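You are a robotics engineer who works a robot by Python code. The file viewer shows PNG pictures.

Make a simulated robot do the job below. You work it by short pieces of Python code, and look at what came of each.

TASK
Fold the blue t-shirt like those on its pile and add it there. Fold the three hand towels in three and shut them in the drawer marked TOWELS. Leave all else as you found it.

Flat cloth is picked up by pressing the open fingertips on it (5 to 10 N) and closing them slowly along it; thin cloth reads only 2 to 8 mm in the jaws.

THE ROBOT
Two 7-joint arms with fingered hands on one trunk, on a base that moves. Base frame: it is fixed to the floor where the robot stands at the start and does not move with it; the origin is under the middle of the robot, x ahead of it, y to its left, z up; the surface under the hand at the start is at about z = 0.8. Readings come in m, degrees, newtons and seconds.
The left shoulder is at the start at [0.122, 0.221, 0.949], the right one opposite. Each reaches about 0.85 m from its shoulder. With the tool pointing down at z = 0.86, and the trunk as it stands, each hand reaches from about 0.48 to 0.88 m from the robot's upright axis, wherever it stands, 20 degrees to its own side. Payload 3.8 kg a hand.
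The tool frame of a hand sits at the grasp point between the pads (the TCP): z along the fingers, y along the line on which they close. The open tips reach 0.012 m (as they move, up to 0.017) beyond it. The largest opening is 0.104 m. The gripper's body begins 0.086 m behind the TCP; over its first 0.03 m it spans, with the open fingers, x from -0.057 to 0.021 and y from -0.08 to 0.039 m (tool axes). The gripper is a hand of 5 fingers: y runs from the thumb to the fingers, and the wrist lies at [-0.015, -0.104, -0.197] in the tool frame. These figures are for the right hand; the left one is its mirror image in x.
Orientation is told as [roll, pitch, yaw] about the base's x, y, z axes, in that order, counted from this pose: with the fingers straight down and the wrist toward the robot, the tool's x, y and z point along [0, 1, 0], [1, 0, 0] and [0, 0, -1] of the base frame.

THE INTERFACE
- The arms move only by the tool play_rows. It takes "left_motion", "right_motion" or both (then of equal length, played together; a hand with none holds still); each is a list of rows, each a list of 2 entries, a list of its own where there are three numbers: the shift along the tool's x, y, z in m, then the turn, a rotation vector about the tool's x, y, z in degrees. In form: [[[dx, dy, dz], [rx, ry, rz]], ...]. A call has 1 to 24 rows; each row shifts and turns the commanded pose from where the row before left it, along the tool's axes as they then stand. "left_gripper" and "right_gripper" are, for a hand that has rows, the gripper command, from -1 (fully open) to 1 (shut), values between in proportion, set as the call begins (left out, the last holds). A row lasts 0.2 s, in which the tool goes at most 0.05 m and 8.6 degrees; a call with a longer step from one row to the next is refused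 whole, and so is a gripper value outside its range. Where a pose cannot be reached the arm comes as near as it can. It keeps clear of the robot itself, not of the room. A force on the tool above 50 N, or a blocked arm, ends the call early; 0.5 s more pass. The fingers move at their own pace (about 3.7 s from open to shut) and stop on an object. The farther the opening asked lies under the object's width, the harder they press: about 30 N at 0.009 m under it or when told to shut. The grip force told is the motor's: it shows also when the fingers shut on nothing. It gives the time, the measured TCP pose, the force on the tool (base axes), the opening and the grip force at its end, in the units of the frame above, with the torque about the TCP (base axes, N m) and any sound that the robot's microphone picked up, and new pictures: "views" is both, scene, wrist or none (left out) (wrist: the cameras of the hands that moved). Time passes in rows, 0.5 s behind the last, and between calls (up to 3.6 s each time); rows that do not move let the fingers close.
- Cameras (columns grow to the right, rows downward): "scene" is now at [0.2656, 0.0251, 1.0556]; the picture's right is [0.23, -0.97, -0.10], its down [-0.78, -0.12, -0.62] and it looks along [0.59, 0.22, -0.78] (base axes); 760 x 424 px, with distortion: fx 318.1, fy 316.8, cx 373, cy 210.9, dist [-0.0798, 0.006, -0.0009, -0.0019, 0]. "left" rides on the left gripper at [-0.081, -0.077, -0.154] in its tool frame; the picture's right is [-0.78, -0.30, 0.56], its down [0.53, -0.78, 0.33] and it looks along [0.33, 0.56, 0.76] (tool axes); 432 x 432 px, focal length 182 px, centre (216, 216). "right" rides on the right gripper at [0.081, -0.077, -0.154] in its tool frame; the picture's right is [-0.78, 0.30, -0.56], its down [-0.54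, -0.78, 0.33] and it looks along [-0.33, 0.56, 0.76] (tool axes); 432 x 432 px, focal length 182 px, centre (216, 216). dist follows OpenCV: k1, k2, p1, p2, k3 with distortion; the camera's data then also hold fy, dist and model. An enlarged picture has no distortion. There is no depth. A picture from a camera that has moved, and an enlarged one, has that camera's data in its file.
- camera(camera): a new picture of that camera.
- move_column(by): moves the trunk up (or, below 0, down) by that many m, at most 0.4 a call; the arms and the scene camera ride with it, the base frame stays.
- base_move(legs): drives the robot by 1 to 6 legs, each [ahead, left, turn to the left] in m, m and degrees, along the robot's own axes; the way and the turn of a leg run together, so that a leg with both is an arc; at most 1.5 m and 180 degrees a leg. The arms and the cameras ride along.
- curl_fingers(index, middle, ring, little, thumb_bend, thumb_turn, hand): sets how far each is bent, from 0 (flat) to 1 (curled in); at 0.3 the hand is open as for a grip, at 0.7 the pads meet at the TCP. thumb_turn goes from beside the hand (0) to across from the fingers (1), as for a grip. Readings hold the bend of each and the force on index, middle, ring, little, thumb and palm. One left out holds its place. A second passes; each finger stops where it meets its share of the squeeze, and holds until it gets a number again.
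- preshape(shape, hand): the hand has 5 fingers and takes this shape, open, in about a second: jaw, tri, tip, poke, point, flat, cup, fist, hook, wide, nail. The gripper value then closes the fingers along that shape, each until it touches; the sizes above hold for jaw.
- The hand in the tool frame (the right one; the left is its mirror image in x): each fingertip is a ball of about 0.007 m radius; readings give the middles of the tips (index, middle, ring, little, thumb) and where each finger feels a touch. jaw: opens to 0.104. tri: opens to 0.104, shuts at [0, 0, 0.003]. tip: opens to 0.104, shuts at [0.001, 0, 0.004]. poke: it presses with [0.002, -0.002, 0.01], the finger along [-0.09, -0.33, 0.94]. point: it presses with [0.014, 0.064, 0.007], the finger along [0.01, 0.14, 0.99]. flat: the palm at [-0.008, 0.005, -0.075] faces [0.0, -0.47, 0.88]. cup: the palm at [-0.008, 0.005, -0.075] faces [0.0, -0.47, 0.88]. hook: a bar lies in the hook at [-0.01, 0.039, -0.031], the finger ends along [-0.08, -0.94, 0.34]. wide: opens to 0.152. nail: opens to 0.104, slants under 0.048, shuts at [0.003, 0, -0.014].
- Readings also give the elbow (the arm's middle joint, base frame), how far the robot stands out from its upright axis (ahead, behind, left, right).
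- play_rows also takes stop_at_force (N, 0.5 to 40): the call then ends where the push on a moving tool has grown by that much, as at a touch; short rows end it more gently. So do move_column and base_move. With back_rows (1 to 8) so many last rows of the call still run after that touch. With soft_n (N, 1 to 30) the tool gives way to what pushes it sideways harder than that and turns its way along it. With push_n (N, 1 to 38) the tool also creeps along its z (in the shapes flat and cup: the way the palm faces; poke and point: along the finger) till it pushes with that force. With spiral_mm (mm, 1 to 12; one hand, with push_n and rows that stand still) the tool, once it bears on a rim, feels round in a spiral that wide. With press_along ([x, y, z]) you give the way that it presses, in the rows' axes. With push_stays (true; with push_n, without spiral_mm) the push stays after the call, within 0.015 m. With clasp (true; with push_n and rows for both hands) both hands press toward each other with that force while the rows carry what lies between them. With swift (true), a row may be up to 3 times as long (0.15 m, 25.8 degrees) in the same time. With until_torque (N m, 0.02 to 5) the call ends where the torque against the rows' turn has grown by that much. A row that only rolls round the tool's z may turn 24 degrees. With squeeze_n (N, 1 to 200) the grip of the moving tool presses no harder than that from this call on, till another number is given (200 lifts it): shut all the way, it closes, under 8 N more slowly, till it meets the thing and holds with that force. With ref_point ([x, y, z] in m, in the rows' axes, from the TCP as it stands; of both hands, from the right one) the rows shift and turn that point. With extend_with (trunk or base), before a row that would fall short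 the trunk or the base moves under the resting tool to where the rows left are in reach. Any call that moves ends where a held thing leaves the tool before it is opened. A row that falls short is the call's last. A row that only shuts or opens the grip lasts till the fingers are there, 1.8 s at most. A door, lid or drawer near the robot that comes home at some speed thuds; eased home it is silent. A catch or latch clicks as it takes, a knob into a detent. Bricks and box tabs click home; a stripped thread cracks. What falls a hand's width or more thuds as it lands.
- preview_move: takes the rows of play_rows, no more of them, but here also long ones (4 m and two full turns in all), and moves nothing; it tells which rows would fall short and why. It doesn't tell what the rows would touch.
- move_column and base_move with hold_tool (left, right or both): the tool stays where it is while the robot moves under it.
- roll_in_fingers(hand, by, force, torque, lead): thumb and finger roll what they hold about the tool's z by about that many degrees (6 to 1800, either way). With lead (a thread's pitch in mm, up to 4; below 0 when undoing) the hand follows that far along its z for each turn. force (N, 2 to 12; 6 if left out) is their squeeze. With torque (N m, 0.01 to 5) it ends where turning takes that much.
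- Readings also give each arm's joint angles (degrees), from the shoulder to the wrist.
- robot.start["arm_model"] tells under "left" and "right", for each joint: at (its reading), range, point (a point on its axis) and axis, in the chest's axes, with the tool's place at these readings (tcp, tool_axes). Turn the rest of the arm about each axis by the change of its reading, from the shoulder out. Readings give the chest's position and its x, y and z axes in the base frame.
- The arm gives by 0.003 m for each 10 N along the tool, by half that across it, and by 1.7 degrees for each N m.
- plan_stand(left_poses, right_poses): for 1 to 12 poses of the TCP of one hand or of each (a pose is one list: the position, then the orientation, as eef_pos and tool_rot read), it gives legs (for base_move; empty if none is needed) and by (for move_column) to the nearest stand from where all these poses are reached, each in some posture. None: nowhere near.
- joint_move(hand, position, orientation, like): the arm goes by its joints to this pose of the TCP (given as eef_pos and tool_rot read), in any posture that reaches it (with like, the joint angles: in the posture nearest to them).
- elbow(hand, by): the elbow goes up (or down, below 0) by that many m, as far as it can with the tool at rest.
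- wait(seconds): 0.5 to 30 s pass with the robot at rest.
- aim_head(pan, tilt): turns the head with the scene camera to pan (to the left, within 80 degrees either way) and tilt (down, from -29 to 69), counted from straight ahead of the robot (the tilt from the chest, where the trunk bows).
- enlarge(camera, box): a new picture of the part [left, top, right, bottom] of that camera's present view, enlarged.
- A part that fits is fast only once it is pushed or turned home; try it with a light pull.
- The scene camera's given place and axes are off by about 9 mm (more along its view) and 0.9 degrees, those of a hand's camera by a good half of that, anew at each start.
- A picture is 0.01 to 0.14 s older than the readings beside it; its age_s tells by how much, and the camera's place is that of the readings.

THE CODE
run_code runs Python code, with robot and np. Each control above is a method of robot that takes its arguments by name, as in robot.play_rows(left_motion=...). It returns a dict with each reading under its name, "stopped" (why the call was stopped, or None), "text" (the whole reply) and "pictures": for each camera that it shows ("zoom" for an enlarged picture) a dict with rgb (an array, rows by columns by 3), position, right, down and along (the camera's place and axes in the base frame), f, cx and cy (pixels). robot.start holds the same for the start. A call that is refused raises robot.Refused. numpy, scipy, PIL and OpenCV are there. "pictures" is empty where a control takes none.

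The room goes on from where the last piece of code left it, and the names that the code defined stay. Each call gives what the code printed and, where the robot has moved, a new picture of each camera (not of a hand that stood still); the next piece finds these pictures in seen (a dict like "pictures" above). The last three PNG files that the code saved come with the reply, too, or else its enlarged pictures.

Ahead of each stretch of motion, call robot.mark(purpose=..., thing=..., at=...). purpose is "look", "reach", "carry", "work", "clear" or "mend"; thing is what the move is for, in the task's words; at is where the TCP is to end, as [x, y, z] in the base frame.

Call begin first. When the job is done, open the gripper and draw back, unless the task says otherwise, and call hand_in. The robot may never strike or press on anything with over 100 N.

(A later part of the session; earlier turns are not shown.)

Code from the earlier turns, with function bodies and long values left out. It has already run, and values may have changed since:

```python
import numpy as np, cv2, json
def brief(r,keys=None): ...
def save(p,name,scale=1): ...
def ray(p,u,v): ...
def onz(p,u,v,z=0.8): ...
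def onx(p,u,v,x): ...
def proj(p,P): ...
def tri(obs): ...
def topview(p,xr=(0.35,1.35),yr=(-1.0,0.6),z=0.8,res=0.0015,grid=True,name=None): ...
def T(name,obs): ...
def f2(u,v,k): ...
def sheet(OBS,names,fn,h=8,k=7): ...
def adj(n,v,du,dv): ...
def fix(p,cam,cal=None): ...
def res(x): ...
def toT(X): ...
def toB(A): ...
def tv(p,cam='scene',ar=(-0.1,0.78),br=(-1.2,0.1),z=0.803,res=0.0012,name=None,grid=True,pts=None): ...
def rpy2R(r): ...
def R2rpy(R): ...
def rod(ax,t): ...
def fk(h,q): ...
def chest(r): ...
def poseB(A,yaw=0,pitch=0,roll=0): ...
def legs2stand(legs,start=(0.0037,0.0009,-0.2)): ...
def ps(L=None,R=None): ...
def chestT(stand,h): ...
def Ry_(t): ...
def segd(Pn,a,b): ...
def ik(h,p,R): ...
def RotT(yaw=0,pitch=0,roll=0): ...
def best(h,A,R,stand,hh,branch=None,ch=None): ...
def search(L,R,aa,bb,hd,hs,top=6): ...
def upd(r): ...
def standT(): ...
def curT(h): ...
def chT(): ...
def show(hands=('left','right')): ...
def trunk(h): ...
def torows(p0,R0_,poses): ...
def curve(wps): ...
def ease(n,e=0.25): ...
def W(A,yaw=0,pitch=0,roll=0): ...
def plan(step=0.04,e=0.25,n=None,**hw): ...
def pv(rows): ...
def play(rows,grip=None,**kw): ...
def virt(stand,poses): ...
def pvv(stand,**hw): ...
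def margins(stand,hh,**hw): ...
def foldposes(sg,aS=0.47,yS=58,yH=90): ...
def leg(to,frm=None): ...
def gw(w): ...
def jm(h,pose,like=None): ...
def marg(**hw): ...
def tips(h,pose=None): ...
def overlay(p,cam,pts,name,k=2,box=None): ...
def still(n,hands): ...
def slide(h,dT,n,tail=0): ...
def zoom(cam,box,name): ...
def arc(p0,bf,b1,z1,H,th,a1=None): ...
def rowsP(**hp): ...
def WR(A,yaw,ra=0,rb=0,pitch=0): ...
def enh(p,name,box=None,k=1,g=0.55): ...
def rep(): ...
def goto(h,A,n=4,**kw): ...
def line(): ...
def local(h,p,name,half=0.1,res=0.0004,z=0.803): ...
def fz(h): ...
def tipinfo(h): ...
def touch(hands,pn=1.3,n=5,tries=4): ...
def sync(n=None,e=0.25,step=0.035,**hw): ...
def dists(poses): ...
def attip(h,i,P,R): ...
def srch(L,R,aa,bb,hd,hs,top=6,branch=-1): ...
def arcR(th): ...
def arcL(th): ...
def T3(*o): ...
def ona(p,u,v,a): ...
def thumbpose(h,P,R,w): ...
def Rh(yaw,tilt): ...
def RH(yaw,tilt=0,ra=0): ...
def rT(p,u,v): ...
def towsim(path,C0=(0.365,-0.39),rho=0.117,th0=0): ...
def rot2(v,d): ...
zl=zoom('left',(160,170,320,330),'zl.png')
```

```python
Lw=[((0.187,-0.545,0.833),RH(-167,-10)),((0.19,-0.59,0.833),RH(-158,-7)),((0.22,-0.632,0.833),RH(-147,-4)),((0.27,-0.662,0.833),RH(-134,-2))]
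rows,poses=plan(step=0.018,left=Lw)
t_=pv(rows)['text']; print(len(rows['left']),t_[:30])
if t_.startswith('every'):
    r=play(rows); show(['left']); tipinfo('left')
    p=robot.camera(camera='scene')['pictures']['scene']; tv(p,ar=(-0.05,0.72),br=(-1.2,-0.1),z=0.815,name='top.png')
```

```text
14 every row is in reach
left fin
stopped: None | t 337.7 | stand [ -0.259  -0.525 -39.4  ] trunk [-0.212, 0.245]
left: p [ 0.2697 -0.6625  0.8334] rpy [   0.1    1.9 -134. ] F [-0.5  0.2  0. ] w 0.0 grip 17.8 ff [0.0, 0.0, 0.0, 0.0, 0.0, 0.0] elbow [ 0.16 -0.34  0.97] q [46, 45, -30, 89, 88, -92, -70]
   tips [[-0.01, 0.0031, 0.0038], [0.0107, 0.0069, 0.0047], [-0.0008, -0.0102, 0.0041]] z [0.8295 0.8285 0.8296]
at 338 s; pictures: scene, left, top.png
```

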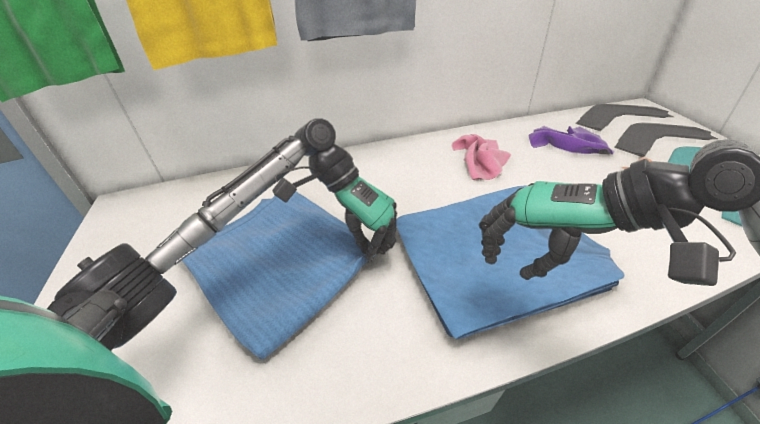

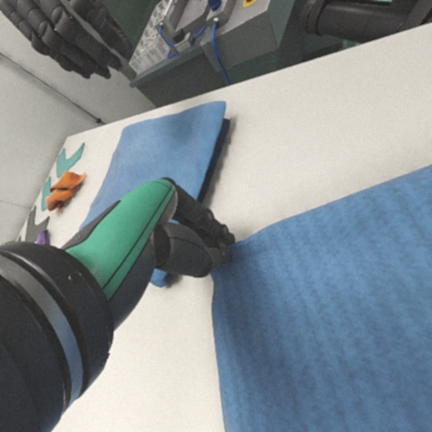

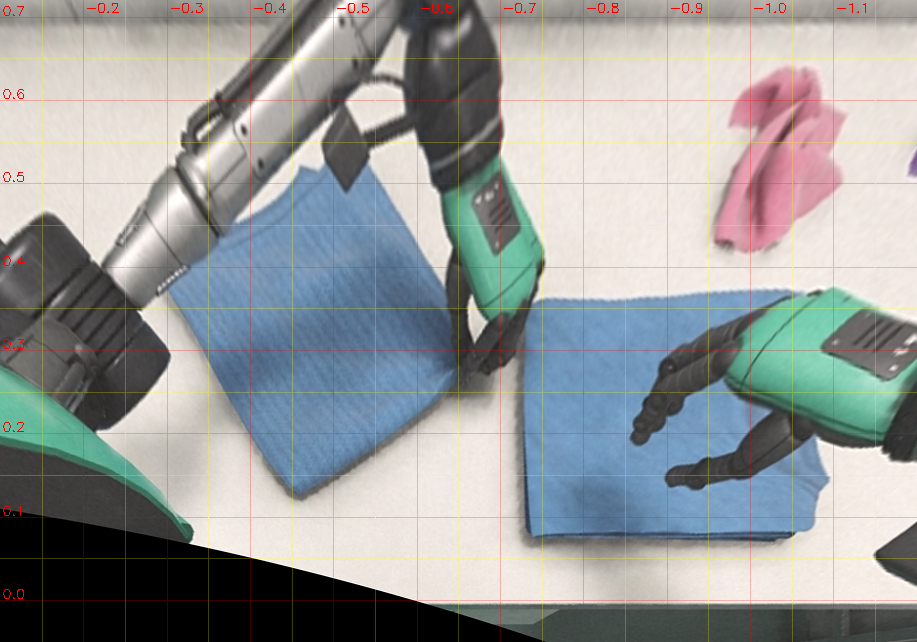

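```python
Lw=[((0.32,-0.677,0.833),RH(-123,0)),((0.36,-0.682,0.833),RH(-115,0)),((0.405,-0.683,0.833),RH(-107,0))]
Rw=[((0.10,-0.76,0.935),RH(48,12)),((0.125,-0.70,0.915),RH(55,14)),((0.16,-0.63,0.89),RH(62,16))]
rows,poses=sync(step=0.02,left=Lw,right=Rw)
t_=pv(rows)['text']; print(len(rows['left']),t_[:30])
if t_.startswith('every'):
    r=play(rows); show(); tipinfo('left')
    p=robot.camera(camera='scene')['pictures']['scene']; tv(p,ar=(-0.05,0.72),br=(-1.2,-0.1),z=0.815,name='top.png')
    pr=robot.camera(camera='right')['pictures']['right']; local('right',pr,'lr.png',z=0.815,half=0.15,res=0.0005)
```

```text
11 every row is in reach
left fin
stopped: None | t 340.4 | stand [ -0.259  -0.525 -39.4  ] trunk [-0.212, 0.245]
left: p [ 0.4049 -0.6833  0.8333] rpy [   0.    -0.2 -107.1] F [-0.6 -0.3 -0.2] w 0.0 grip 18.1 ff [0.0, 0.0, 0.0, 0.1, 0.0, 0.1] elbow [ 0.19 -0.39  1.  ] q [60, 37, -29, 58, 80, -84, -66]
right: p [ 0.1601 -0.6294  0.8904] rpy [  0.1 -16.1  62.2] F [-0.2 -0.1 -0.5] w 0.0293 grip 0.0 ff [0.0, 0.0, 0.1, 0.0, 0.1, 0.0] elbow [-0.19 -0.89  0.95] q [58, 8, -58, 94, 78, -68, -36]
   tips [[-0.01, 0.0031, 0.0038], [0.0107, 0.0069, 0.0047], [0.0011, -0.0102, 0.0037]] z [0.8295 0.8286 0.8296]
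at 341 s; pictures: scene, right, left, top.png, lr.png
```

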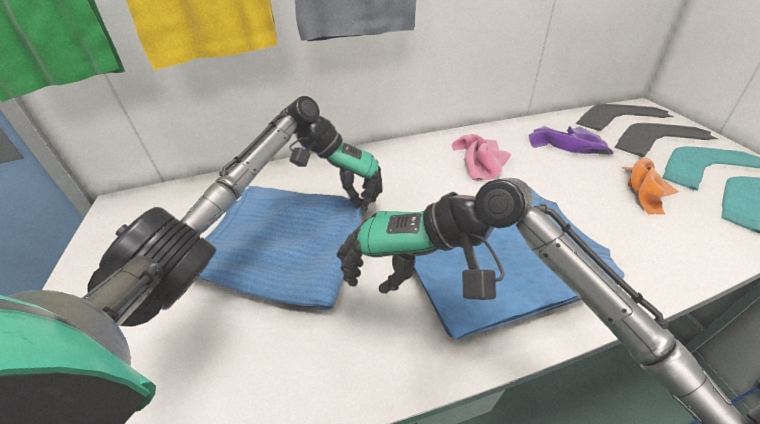

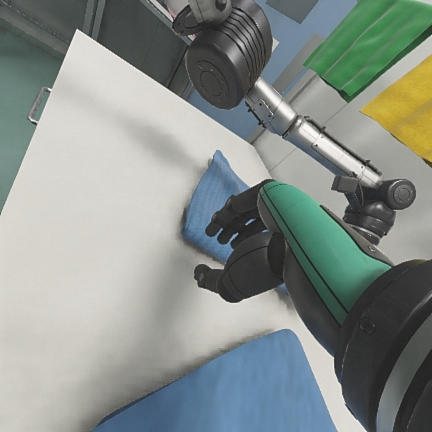

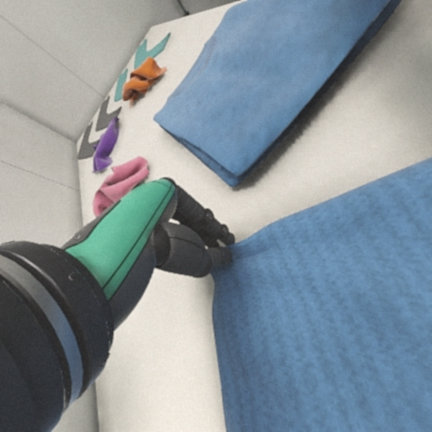

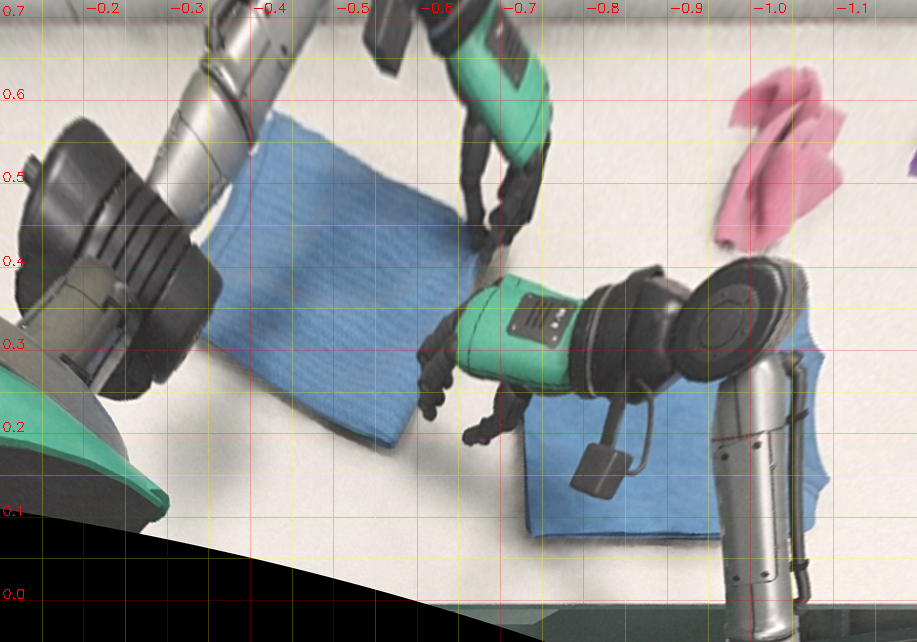

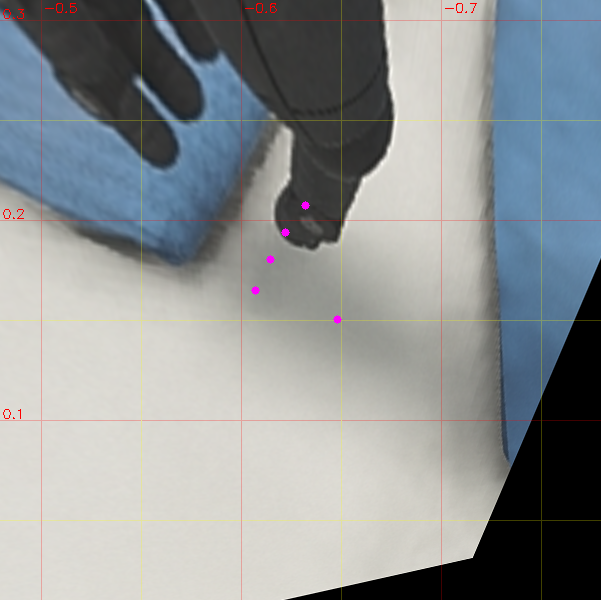

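```python
robot.mark(purpose='reach',thing='blue t-shirt',at=list(toB([0.21,-0.575,0.818])))
rows,poses=plan(step=0.025,right=[((0.211,-0.574,0.852),RH(63,9))])
t_=pv(rows)['text']; print(len(rows['right']),t_[:30])
if t_.startswith('every'):
    r=play(rows,grip={'right':gw(0.037)}); show(); print(np.round(tips('right'),4))
    pr=robot.camera(camera='right')['pictures']['right']; local('right',pr,'lr.png',z=0.815)
    zs=zoom('scene',(325,165,405,235),'zs.png'); zl=zoom('left',(185,210,265,290),'zl.png'); enh(zl,'zl.png',k=1.5)
```

```text
4 every row is in reach
right fi
stopped: None | t 341.8 | stand [ -0.259  -0.525 -39.4  ] trunk [-0.212, 0.245]
left: p [ 0.4046 -0.6832  0.8334] rpy [   0.1   -0.2 -107.1] F [-0.7 -0.2  0. ] w 0.0 grip 18.3 ff [0.0, 0.0, 0.1, 0.0, 0.0, 0.0] elbow [ 0.19 -0.39  1.  ] q [60, 37, -29, 58, 80, -84, -66]
right: p [ 0.2112 -0.5746  0.8516] rpy [-0.  -8.8 63. ] F [-0.1 -0.2 -0.3] w 0.0357 grip 0.1 ff [0.1, 0.0, 0.0, 0.0, 0.1, 0.0] elbow [-0.13 -0.85  0.99] q [68, -6, -71, 74, 79, -61, -36]
[[ 0.2175 -0.5496  0.8516]
 [ 0.233  -0.5556  0.8513]
 [ 0.2472 -0.5637  0.8554]
 [ 0.2618 -0.5714  0.8678]
 [ 0.2006 -0.5961  0.8448]]
at 342 s; pictures: scene, right, lr.png, zs.png, zl.png
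```

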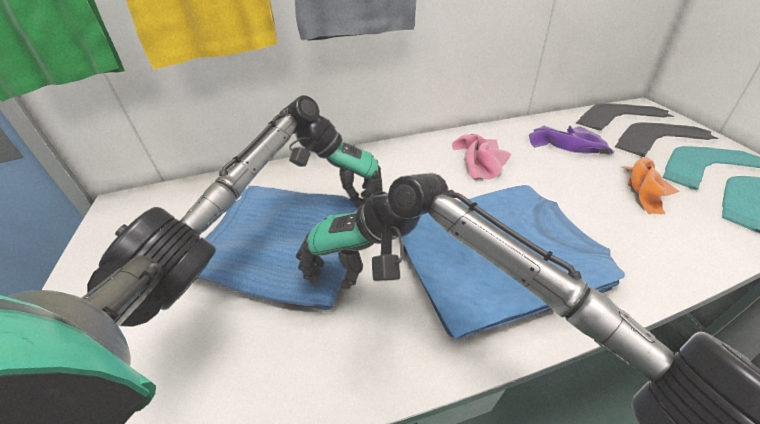

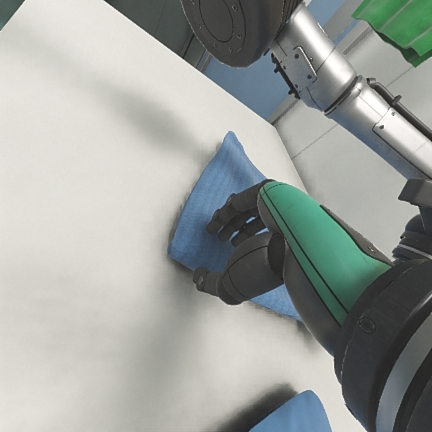

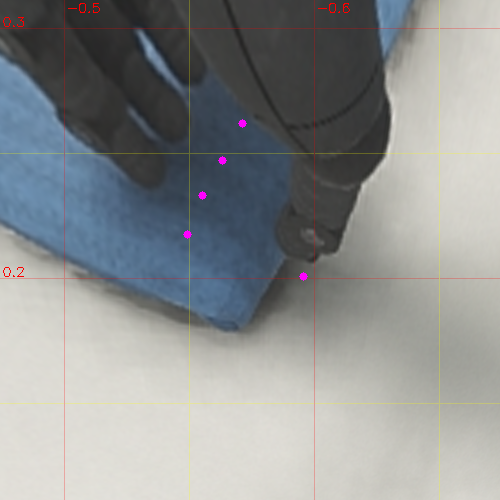

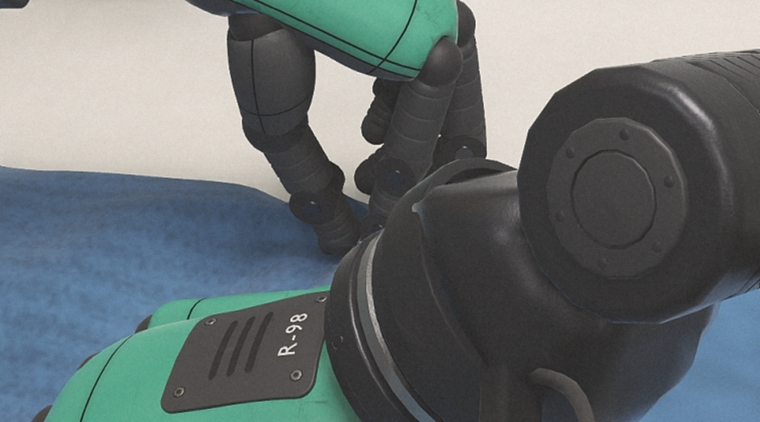

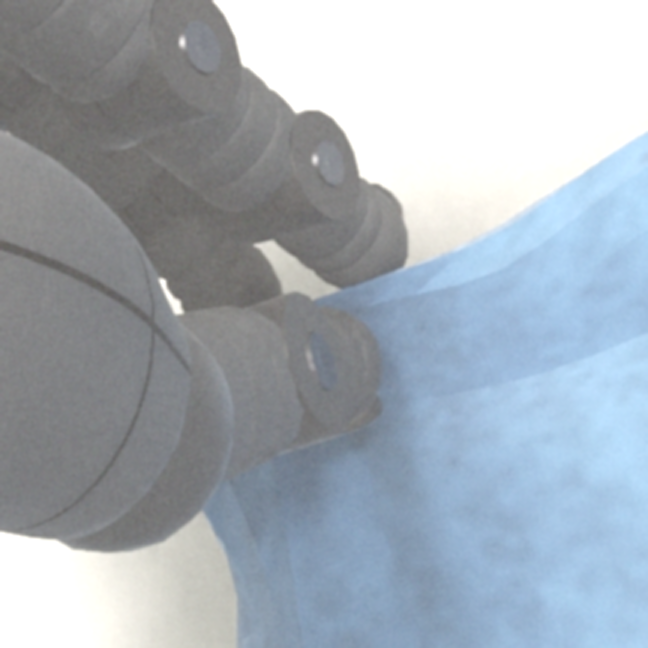

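```python
r=play({'right':slide('right',np.array([0.2125,-0.5715,0.8185])-curT('right')[0],4)}); show(['right'])
touch(['right'],pn=1.3); tipinfo('right')
if fz('right')<2.5:
    r=play(still(10,['right']),grip={'right':1},push_n=1.3,squeeze_n=18); show(); tipinfo('right')
    zr=zoom('right',(150,200,250,300),'zr.png'); enh(zr,'zr.png',k=1.5,g=0.75)
```

```text
stopped: None | t 342.9 | stand [ -0.259  -0.525 -39.4  ] trunk [-0.212, 0.245]
right: p [ 0.2125 -0.5716  0.8188] rpy [ 0.  -8.9 63.1] F [0.  0.  0.9] w 0.0357 grip 0.0 ff [0.0, 0.0, 0.0, 0.0, 0.0, 0.0] elbow [-0.13 -0.85  1.  ] q [71, -5, -79, 70, 86, -54, -39]
touch [('right', 0.8181, 1.1)]
   tips [[0.0058, 0.0248, 0.0038], [-0.0108, 0.0264, 0.0044], [-0.0003, -0.0248, 0.003]] z [0.8182 0.8179 0.8113]
stopped: None | t 348.3 | stand [ -0.259  -0.525 -39.4  ] trunk [-0.212, 0.245]
left: p [ 0.405  -0.6832  0.8334] rpy [   0.1   -0.2 -107.1] F [-0.7 -0.4 -0.2] w 0.0 grip 18.1 ff [0.0, 0.1, 0.1, 0.0, 0.0, 0.0] elbow [ 0.18 -0.39  1.  ] q [60, 37, -29, 58, 80, -84, -66]
right: p [ 0.2123 -0.5717  0.8217] rpy [-0.2 -9.1 62.7] F [ 0.5 -0.1  1.6] w 0.0 grip 17.9 ff [0.1, 0.0, 0.0, 0.1, 0.1, 0.1] elbow [-0.13 -0.86  1.  ] q [71, -5, -79, 71, 85, -54, -38]
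   tips [[0.0058, 0.0054, 0.0048], [-0.01, 0.0043, 0.0033], [-0.0011, -0.0118, 0.0033]] z [0.8178 0.8192 0.8166]
at 348 s; pictures: scene, right, zr.png
```

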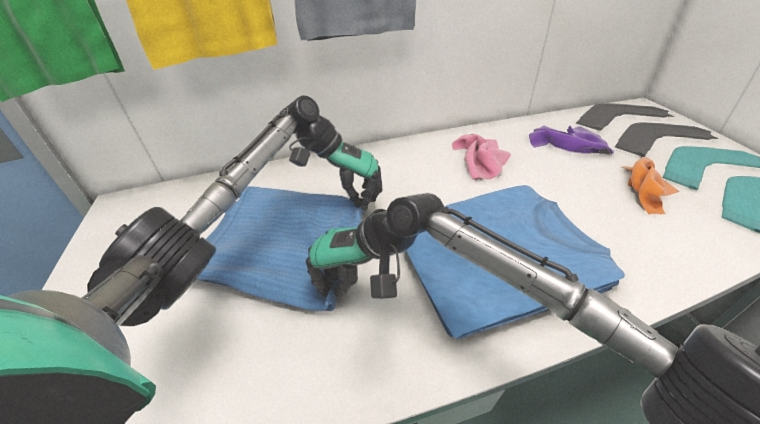

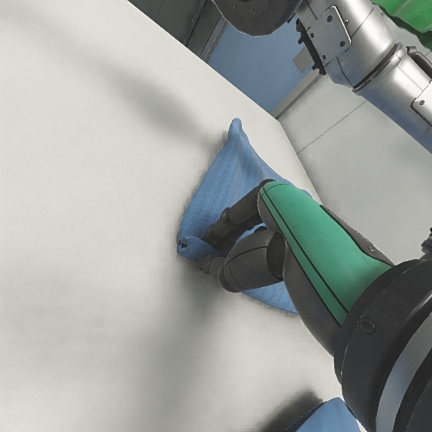

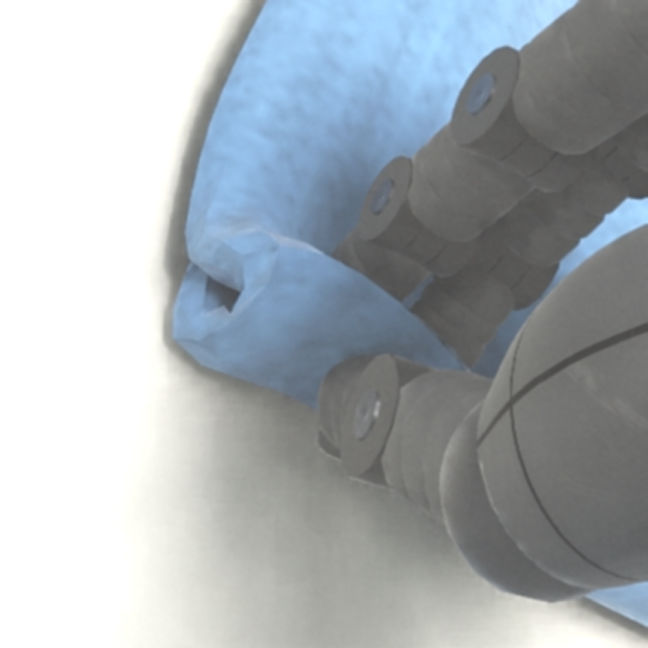

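```python
D=0.225
def pair(c,ang,RLm,RRm,D=None,dz=0):
    D=D or 0.225; u=np.array([np.cos(np.radians(ang)),np.sin(np.radians(ang)),0])*D/2
    return (np.array(c)+u+[0,0,dz/2],RLm),(np.array(c)-u-[0,0,dz/2],RRm)
def pairs(lst):
    P=[pair(*x) for x in lst]; return [p_[0] for p_ in P],[p_[1] for p_ in P]
robot.mark(purpose='carry',thing='blue t-shirt',at=list(toB([0.21,-0.75,0.86])))
Lw,Rw=pairs([((0.30,-0.630,0.87),-27,RH(-104,4),RH(63,9)),((0.275,-0.64,0.94),-20,RH(-100,12),RH(62,10,-3)),((0.25,-0.655,1.01),-12,RH(-95,20),RH(60,10,-7))])
L2w,R2w=pairs([((0.225,-0.68,1.10),-4,RH(-90,28),RH(58,10,-11)),((0.21,-0.73,1.19),0,RH(-87,35),RH(56,10,-15)),((0.21,-0.90,1.20),0,RH(-84,45),RH(53,10,-20)),((0.21,-1.05,1.19),0,RH(-82,50),RH(50,10,-25))])
marg(left=Lw+L2w,right=Rw+R2w)
rows,poses=sync(step=0.022,left=Lw,right=Rw); dists(poses)
t_=pv(rows)['text']; print(len(rows['left']),t_[:30])
if t_.startswith('every'):
    r=play(rows); show(); tipinfo('left'); tipinfo('right')
```

```text
left [(48, 0.56), (49, 0.52), (51, 0.48), (53, 0.45), (58, 0.46), (65, 0.51), (26, 0.59)]
right [(23, 0.52), (31, 0.48), (38, 0.45), (21, 0.44), (26, 0.47), (34, 0.52), (29, 0.58)]
[0.223, 0.224, 0.225, 0.225, 0.225, 0.225, 0.225, 0.225, 0.225, 0.225]
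10 every row is in reach
left fin
stopped: None | t 350.8 | stand [ -0.259  -0.525 -39.4  ] trunk [-0.212, 0.245]
left: p [ 0.3594 -0.6784  1.0099] rpy [ -0.1 -19.7 -94.8] F [-0.3 -0.6 -1.4] w 0.0 grip 17.5 ff [0.0, 0.0, 0.1, 0.1, 0.1, 0.0] elbow [ 0.18 -0.32  1.  ] q [50, 50, -12, 89, 93, -78, -40]
right: p [ 0.1404 -0.6313  1.01  ] rpy [-3.2 -3.5 60.7] F [ 1.2 -0.1 -1.2] w 0.0 grip 18.8 ff [0.0, 0.1, 0.0, 0.1, 0.1, 0.0] elbow [-0.15 -0.94  1.12] q [95, 12, -75, 99, 96, -65, -16]
   tips [[-0.01, 0.0031, 0.0038], [0.0109, 0.0074, 0.006], [0.0011, -0.0102, 0.0037]] z [1.0074 1.0067 1.003 ]
   tips [[0.0063, 0.005, 0.0042], [-0.01, 0.0043, 0.0033], [-0.0011, -0.0118, 0.0033]] z [1.0058 1.0075 1.0061]
at 351 s; pictures: scene, right, left
```

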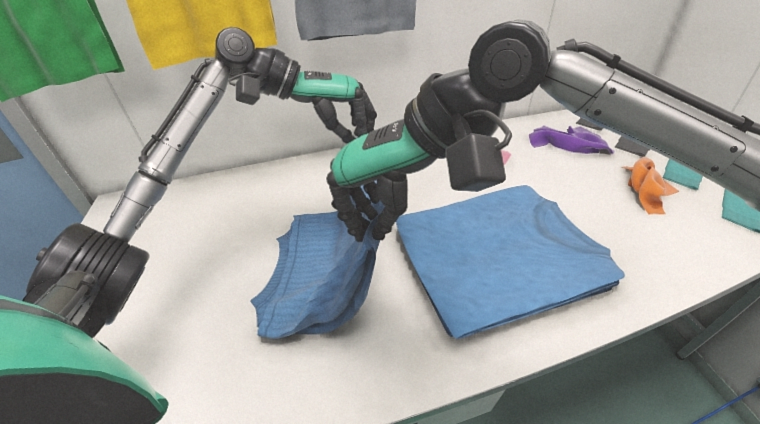

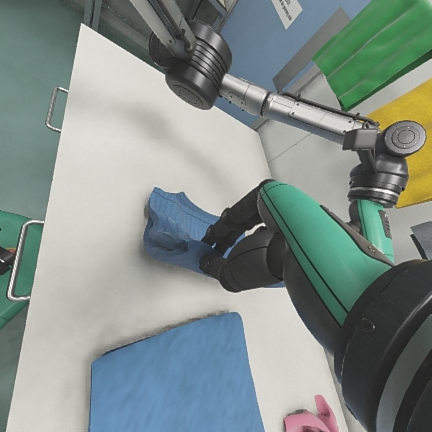

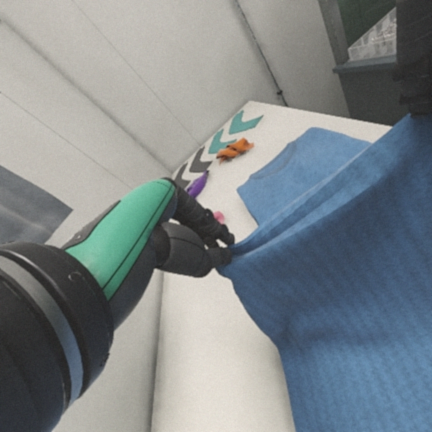

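```python
zl=zoom('left',(185,210,265,290),'zl.png'); enh(zl,'zl.png',k=1.5); zs=zoom('scene',(230,90,430,350),'zs.png')
```

```text
at 351 s; pictures: zl.png, zs.png
```

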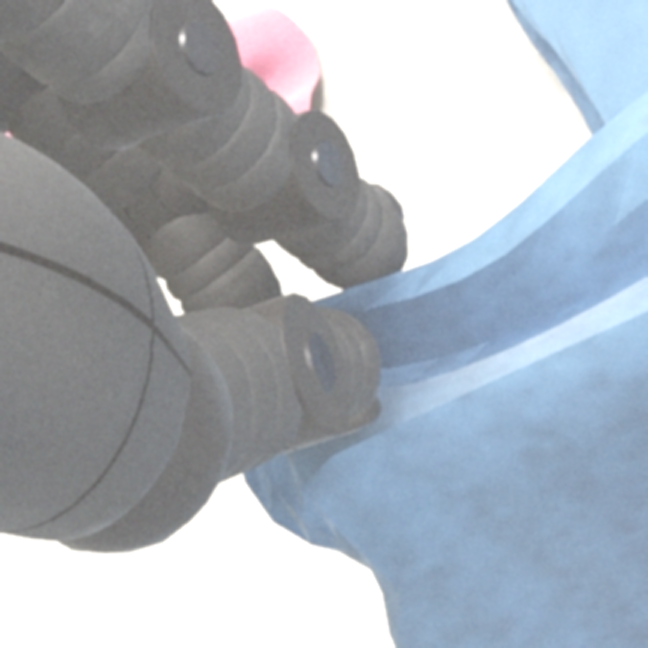

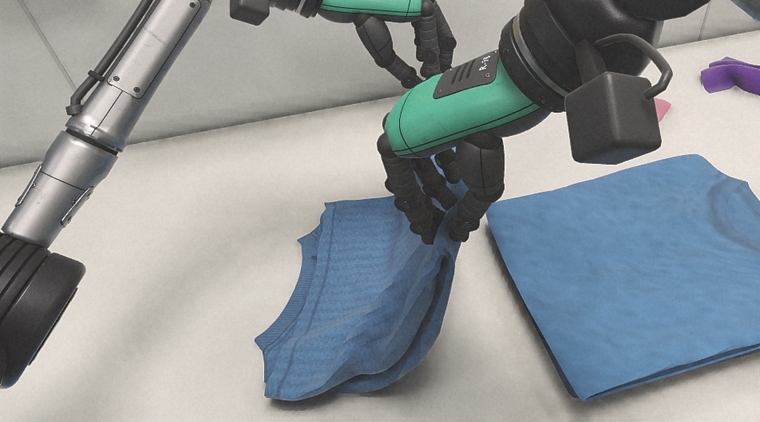

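```python
for b_ in(-1.07,-1.09,-1.11):
    print('b',b_)
    print(' L',[(yw,tl,round(float(best('left',np.array([0.3225,b_,1.18]),RH(yw,tl),None,None,branch=-1,ch=chT())[0]))) for yw in(-82,-70) for tl in(50,60,70,80)])
    print(' R',[(yw,tl,ra,round(float(best('right',np.array([0.0975,b_,1.18]),RH(yw,tl,ra),None,None,branch=-1,ch=chT())[0]))) for yw in(50,40) for tl in(10,25) for ra in(-15,-30,-45)])
```

```text
b -1.07
 L [(-82, 50, 13), (-82, 60, 22), (-82, 70, 22), (-82, 80, 15), (-70, 50, 34), (-70, 60, 38), (-70, 70, 37), (-70, 80, 16)]
 R [(50, 10, -15, 14), (50, 10, -30, 32), (50, 10, -45, 35), (50, 25, -15, 14), (50, 25, -30, 30), (50, 25, -45, 37), (40, 10, -15, 32), (40, 10, -30, 38), (40, 10, -45, 38), (40, 25, -15, 33), (40, 25, -30, 39), (40, 25, -45, 43)]
b -1.09
 L [(-82, 50, -3), (-82, 60, 6), (-82, 70, 7), (-82, 80, -1), (-70, 50, 18), (-70, 60, 27), (-70, 70, 28), (-70, 80, 12)]
 R [(50, 10, -15, 1), (50, 10, -30, 31), (50, 10, -45, 35), (50, 25, -15, -1), (50, 25, -30, 25), (50, 25, -45, 37), (40, 10, -15, 24), (40, 10, -30, 38), (40, 10, -45, 39), (40, 25, -15, 29), (40, 25, -30, 38), (40, 25, -45, 43)]
b -1.11
 L [(-82, 50, -124), (-82, 60, -123), (-82, 70, -123), (-82, 80, -124), (-70, 50, 1), (-70, 60, 11), (-70, 70, 11), (-70, 80, 3)]
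 R [(50, 10, -15, -123), (50, 10, -30, 19), (50, 10, -45, 35), (50, 25, -15, -124), (50, 25, -30, 11), (50, 25, -45, 36), (40, 10, -15, 10), (40, 10, -30, 37), (40, 10, -45, 39), (40, 25, -15, 14), (40, 25, -30, 36), (40, 25, -45, 43)]
at 351 s; pictures: none, as the robot has not moved
```

```python
Lw,Rw=pairs([((0.225,-0.675,1.10),-4,RH(-89,28),RH(58,10,-12)),((0.212,-0.72,1.185),0,RH(-84,37),RH(56,10,-17)),((0.21,-0.80,1.205),0,RH(-80,44),RH(54,10,-22)),((0.21,-0.93,1.205),0,RH(-76,53),RH(51,10,-27)),((0.21,-1.075,1.20),0,RH(-72,60),RH(48,10,-32))])
marg(left=Lw,right=Rw)
rows,poses=sync(step=0.024,e=0.3,left=Lw,right=Rw)
t_=pv(rows)['text']; print(len(rows['left']),t_[:200])
if t_.startswith('every'):
    r=play(rows); show(); tipinfo('left'); tipinfo('right')
    r=upd(robot.aim_head(pan=0,tilt=25))
```

```text
left [(54, 0.45), (60, 0.44), (68, 0.45), (66, 0.5), (34, 0.59)]
right [(20, 0.44), (23, 0.47), (36, 0.49), (33, 0.52), (32, 0.58)]
26 every row is in reach
left fingertips at the last pose, as now bent (base frame): [[0.892, -0.808, 1.202], [0.912, -0.801, 1.204], [0.923, -0.785, 1.201], [0.931, -0.77, 1.209], [0.899, -0.797, 1.191]
stopped: None | t 357.5 | stand [ -0.259  -0.525 -39.4  ] trunk [-0.212, 0.245]
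left: p [ 0.3205 -1.0751  1.201 ] rpy [ -0.1 -60.  -72.2] F [-1.7 -1.5 -1.2] w 0.0 grip 18.2 ff [0.1, 0.1, 0.0, 0.0, 0.0, 0.0] elbow [ 0.14 -0.58  1.08] q [85, 2, -37, 52, 50, -20, -7]
right: p [ 0.0946 -1.075   1.1986] rpy [-21.7  13.6  47.3] F [ 4.   0.7 -1. ] w 0.0 grip 18.0 ff [0.0, 0.0, 0.1, 0.0, 0.0, 0.0] elbow [-0.24 -0.99  1.22] q [115, 30, -64, 56, 95, -98, -65]
   tips [[-0.0074, 0.005, 0.0048], [0.0113, 0.0032, 0.0048], [0.0014, -0.0073, 0.0041]] z [1.2029 1.2014 1.1926]
   tips [[0.0061, 0.0033, 0.004], [-0.0099, 0.0049, 0.0053], [-0.0022, -0.013, 0.0034]] z [1.192  1.1962 1.1994]
at 359 s; pictures: scene, right, left
```

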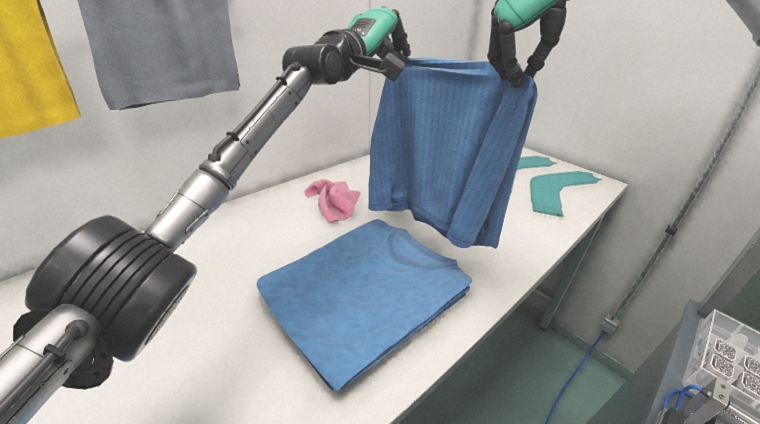

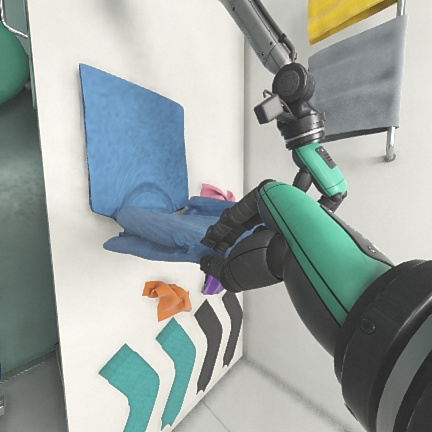

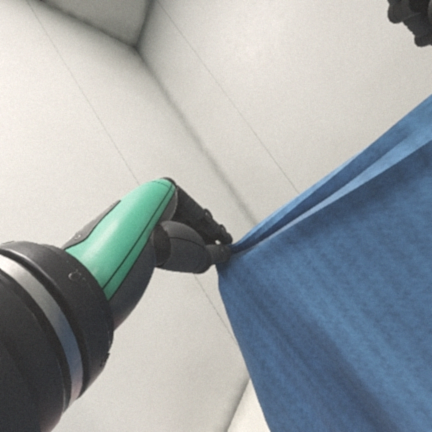

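```python
r=play({'left':slide('left',(-0.003,0,-0.003),1),'right':slide('right',(0.003,0,-0.003),1)}); show(); tipinfo('left')
zl=zoom('left',(185,210,265,290),'zl.png'); enh(zl,'zl.png',k=1.3,g=0.8); zs=zoom('scene',(330,150,530,300),'zs.png'); zr=zoom('right',(80,160,250,300),'zr.png')
```

```text
stopped: None | t 361.3 | stand [ -0.259  -0.525 -39.4  ] trunk [-0.212, 0.245]
left: p [ 0.3181 -1.0752  1.1975] rpy [ -0.  -60.  -72.1] F [ 0.1 -1.3 -1.2] w 0.0 grip 18.1 ff [0.1, 0.1, 0.0, 0.0, 0.0, 0.0] elbow [ 0.14 -0.58  1.08] q [84, 2, -37, 53, 48, -20, -6]
right: p [ 0.0982 -1.0757  1.1951] rpy [-21.6  13.6  47.2] F [ 2.4  0.6 -0.7] w 0.0 grip 17.9 ff [0.0, 0.1, 0.0, 0.1, 0.1, 0.0] elbow [-0.24 -0.99  1.22] q [115, 30, -64, 56, 94, -97, -65]
   tips [[-0.0074, 0.005, 0.0048], [0.0113, 0.0032, 0.0048], [0.0014, -0.0073, 0.0041]] z [1.1994 1.1979 1.1891]
at 362 s; pictures: scene, right, left, zl.png, zs.png, zr.png
```

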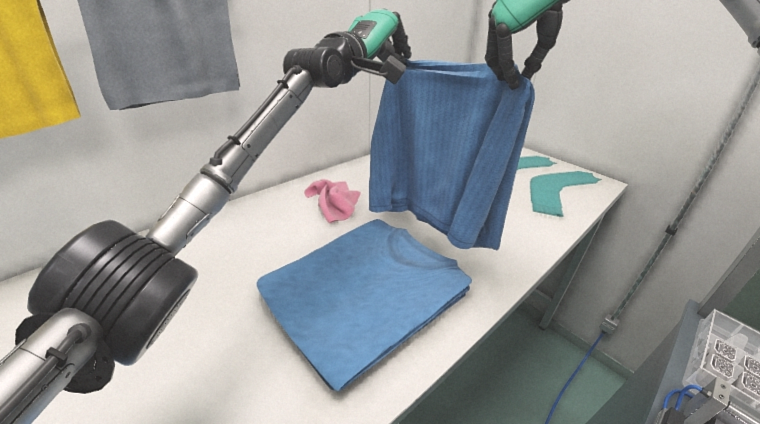

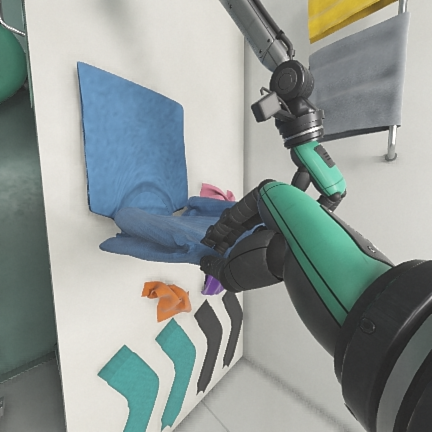

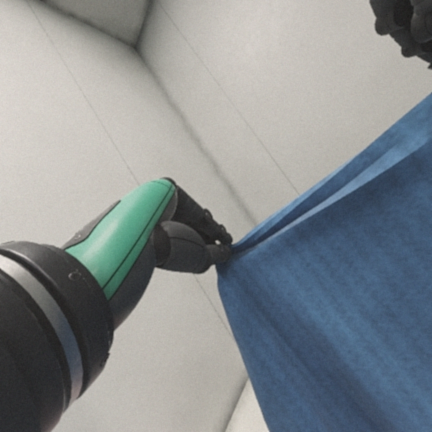

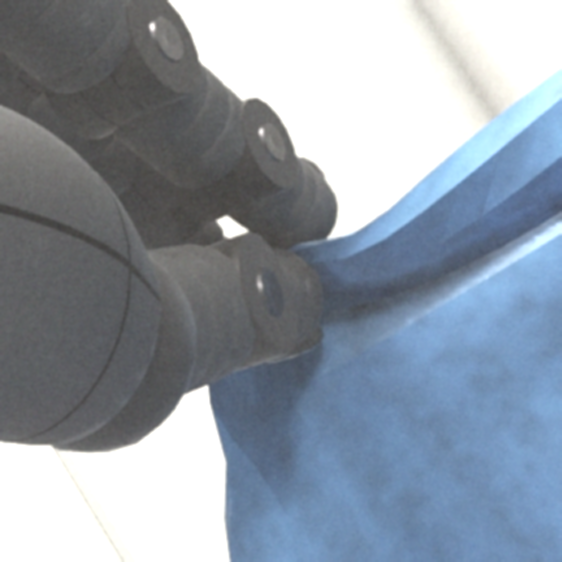

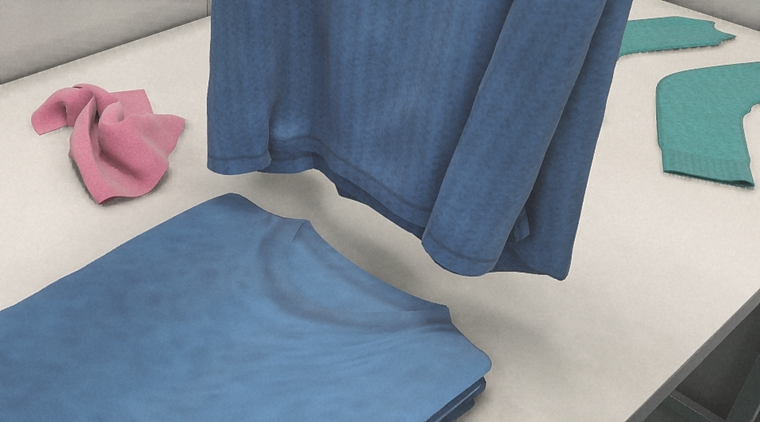

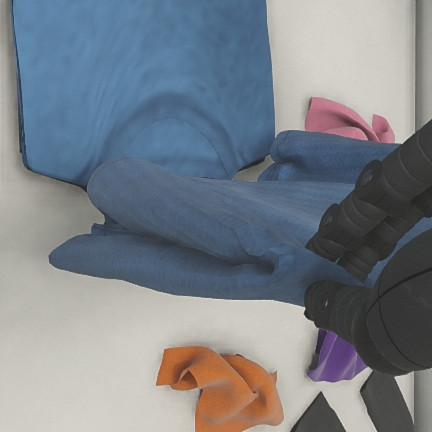

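```python
S_=fix(zs,'scene');R_=fix(zr,'right')
print('near shoulder',T3((S_,566,279),(R_,49,258)))
print('near flap tip',T3((S_,522,238),(R_,92,228)))
print('near roll +b',T3((S_,422,243),(R_,118,158)))
print('near roll',T3((S_,478,276),(R_,87,190)))
print('far roll',T3((S_,208,166),(R_,283,131)),T3((S_,250,173),(R_,271,148)))
def onb(p,u,v,b):
    o,d=rT(p,u,v); return np.round(o+d*(b-o[1])/d[1],4)
for b_ in(-1.07,-1.10): print(b_,'collar tip far',onb(S_,339,195,b_),'neck',onb(S_,400,222,b_),'hem mid',onb(S_,380,195,b_))
```

```text
near shoulder (array([ 0.0741, -1.1334,  0.866 ]), [0.0021, 0.0021])
near flap tip (array([ 0.1001, -1.1053,  0.9013]), [0.0029, 0.0029])
near roll +b (array([ 0.1319, -1.0444,  0.9022]), [0.0106, 0.0106])
near roll (array([ 0.1077, -1.0749,  0.8761]), [0.005, 0.005])
far roll (array([ 0.3429, -1.0229,  0.8656]), [0.0085, 0.0085]) (array([ 0.3183, -1.0449,  0.8658]), [0.0041, 0.0041])
-1.07 collar tip far [ 0.2438 -1.07    0.8765] neck [ 0.1821 -1.07    0.8858] hem mid [ 0.2039 -1.07    0.8987]
-1.1 collar tip far [ 0.2688 -1.1     0.8491] neck [ 0.2029 -1.1     0.859 ] hem mid [ 0.2261 -1.1     0.8728]
at 362 s; pictures: none, as the robot has not moved
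```

```python
D2=0.219
Lw,Rw=pairs([((0.21,-1.092,1.175),-3,RH(-71,60),RH(48,10,-32),D2),((0.21,-1.075,1.157),-2,RH(-72,59),RH(48,10,-32),D2),((0.21,-1.035,1.143),-1,RH(-74,57),RH(49,9,-33),D2),((0.21,-0.98,1.108),0,RH(-76,55),RH(50,8,-34),D2),((0.21,-0.92,1.058),0,RH(-78,52),RH(52,6,-36),D2)])
L2w,R2w=pairs([((0.21,-0.86,1.0),0,RH(-79,50),RH(53,4,-37),D2),((0.21,-0.80,0.93),0,RH(-80,47),RH(54,2,-39),D2),((0.21,-0.75,0.855),0,RH(-80,45),RH(55,0,-40),D2)])
marg(left=Lw+L2w,right=Rw+R2w)
rows,poses=sync(step=0.017,e=0.2,left=Lw,right=Rw)
t_=pv(rows)['text']; print(len(rows['left']),t_[:200])
if t_.startswith('every'):
    r=play(rows); show(); tipinfo('left'); tipinfo('right')
    zr=zoom('right',(60,140,280,360),'zr.png')
```

```text
left [(22, 0.6), (36, 0.58), (47, 0.55), (59, 0.51), (69, 0.48), (70, 0.45), (46, 0.44), (31, 0.45)]
right [(35, 0.58), (36, 0.56), (38, 0.53), (41, 0.49), (43, 0.45), (46, 0.42), (44, 0.41), (36, 0.42)]
15 every row is in reach
left fingertips at the last pose, as now bent (base frame): [[0.866, -0.656, 1.059], [0.883, -0.648, 1.057], [0.896, -0.636, 1.058], [0.906, -0.623, 1.067], [0.871, -0.645, 1.05]
stopped: None | t 365.6 | stand [ -0.259  -0.525 -39.4  ] trunk [-0.212, 0.245]
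left: p [ 0.3201 -0.9196  1.0577] rpy [ -0.2 -52.5 -77.6] F [ 0.8 -1.5 -1.1] w 0.0 grip 17.9 ff [0.0, 0.0, 0.1, 0.1, 0.0, 0.0] elbow [ 0.17 -0.41  0.98] q [58, 32, -36, 90, 65, -24, -12]
right: p [ 0.1008 -0.9195  1.0581] rpy [-22.9  22.1  48.7] F [ 1.7  0.3 -0.4] w 0.0 grip 18.2 ff [0.0, 0.0, 0.0, 0.1, 0.1, 0.1] elbow [-0.26 -1.01  1.16] q [103, 35, -73, 99, 87, -86, -36]
   tips [[-0.0074, 0.005, 0.0048], [0.0113, 0.0032, 0.0048], [0.0014, -0.0073, 0.0041]] z [1.0588 1.0573 1.0494]
   tips [[0.0063, 0.0044, 0.0045], [-0.0099, 0.0049, 0.0053], [-0.0022, -0.013, 0.0034]] z [1.0503 1.0553 1.0609]
at 366 s; pictures: scene, right, left, zr.png
```

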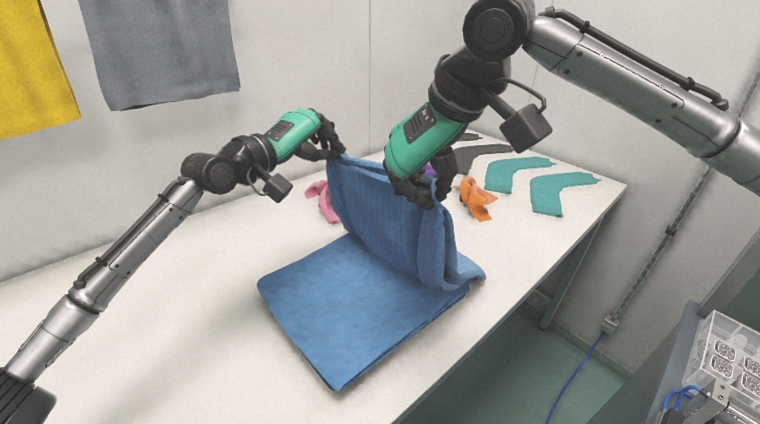

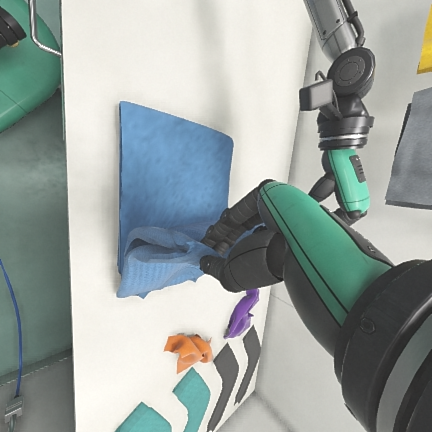

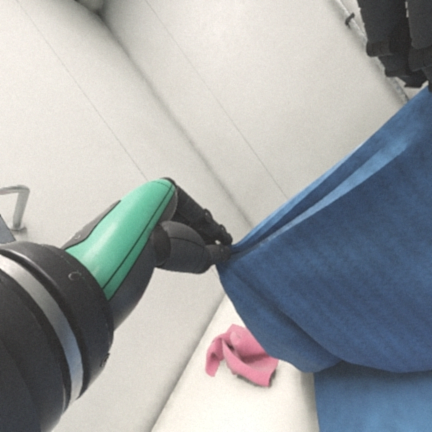

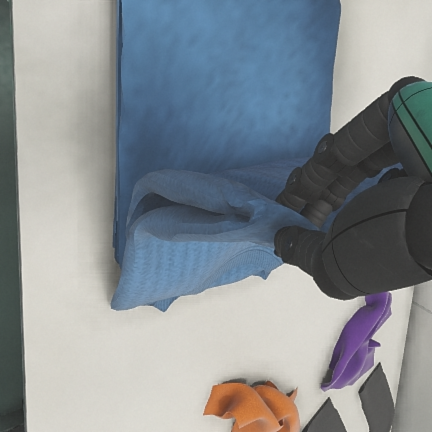

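```python
zs=zoom('scene',(320,180,520,320),'zs.png'); zl=zoom('left',(220,270,432,432),'zl.png')
S_=fix(zs,'scene');R_=fix(zr,'right');L_=fix(zl,'left')
def onzT(p,u,v,z): return np.round(toT(onz(p,u,v,z)),3)
for z in(0.825,0.84): print(z,'near shoulder',onzT(R_,113,308,z),'collar near',onzT(R_,164,311,z),'collar far',onzT(R_,265,279,z),'pile near edge',onzT(R_,114,200,z))
```

```text
0.825 near shoulder [ 0.068 -1.101  0.825] collar near [ 0.121 -1.125  0.825] collar far [ 0.26  -1.127  0.825] pile near edge [ 0.068 -0.984  0.825]
0.84 near shoulder [ 0.064 -1.091  0.84 ] collar near [ 0.115 -1.113  0.84 ] collar far [ 0.249 -1.116  0.84 ] pile near edge [ 0.064 -0.979  0.84 ]
at 367 s; pictures: zs.png, zl.png
```

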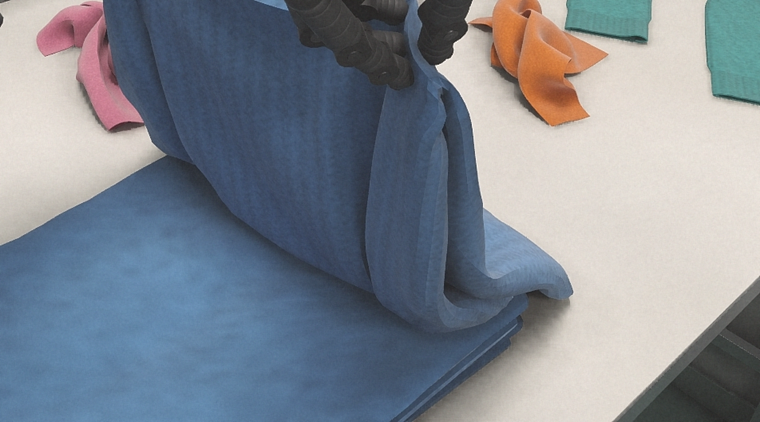

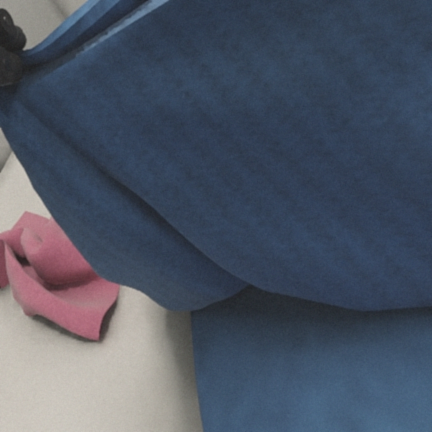

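```python
Lw,Rw=pairs([((0.21,-0.85,1.02),0,RH(-79,50),RH(53,4,-37),D2),((0.21,-0.79,0.955),0,RH(-80,47),RH(54,2,-39),D2),((0.21,-0.757,0.885),0,RH(-80,45),RH(55,0,-40),D2)])
rows,poses=sync(step=0.018,e=0.2,left=Lw,right=Rw)
t_=pv(rows)['text']; print(len(rows['left']),t_[:30])
if t_.startswith('every'):
    r=play(rows); show(); tipinfo('left'); tipinfo('right')
    p=robot.camera(camera='scene')['pictures']['scene']; tv(p,ar=(-0.05,0.55),br=(-1.25,-0.55),z=0.84,res=0.001,name='top.png')
    pr=robot.camera(camera='right')['pictures']['right']; tv(pr,'right',ar=(-0.05,0.55),br=(-1.25,-0.55),z=0.84,res=0.001,name='topr.png')
```

```text
14 every row is in reach
left fin
stopped: None | t 369.8 | stand [ -0.259  -0.525 -39.4  ] trunk [-0.212, 0.245]
left: p [ 0.3208 -0.7551  0.8858] rpy [  0.1 -44.9 -80.2] F [ 0.5 -1.8 -1.1] w 0.0 grip 18.0 ff [0.0, 0.1, 0.0, 0.1, 0.0, 0.1] elbow [ 0.11 -0.27  0.94] q [21, 49, -18, 101, 107, -25, -58]
right: p [ 0.1012 -0.7577  0.8852] rpy [-25.8  32.   47.4] F [ 1.4 -0.1 -0.7] w 0.0 grip 18.5 ff [0.0, 0.0, 0.1, 0.0, 0.0, 0.0] elbow [-0.16 -0.95  1.11] q [96, 14, -93, 108, 64, -83, -6]
   tips [[-0.0074, 0.005, 0.0048], [0.0113, 0.0032, 0.0048], [0.0014, -0.0073, 0.0041]] z [0.8859 0.8847 0.8777]
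   tips [[0.0063, 0.0044, 0.0045], [-0.0099, 0.0049, 0.0053], [-0.0022, -0.013, 0.0034]] z [0.8771 0.8822 0.8903]
at 370 s; pictures: scene, right, left, top.png, topr.png
```

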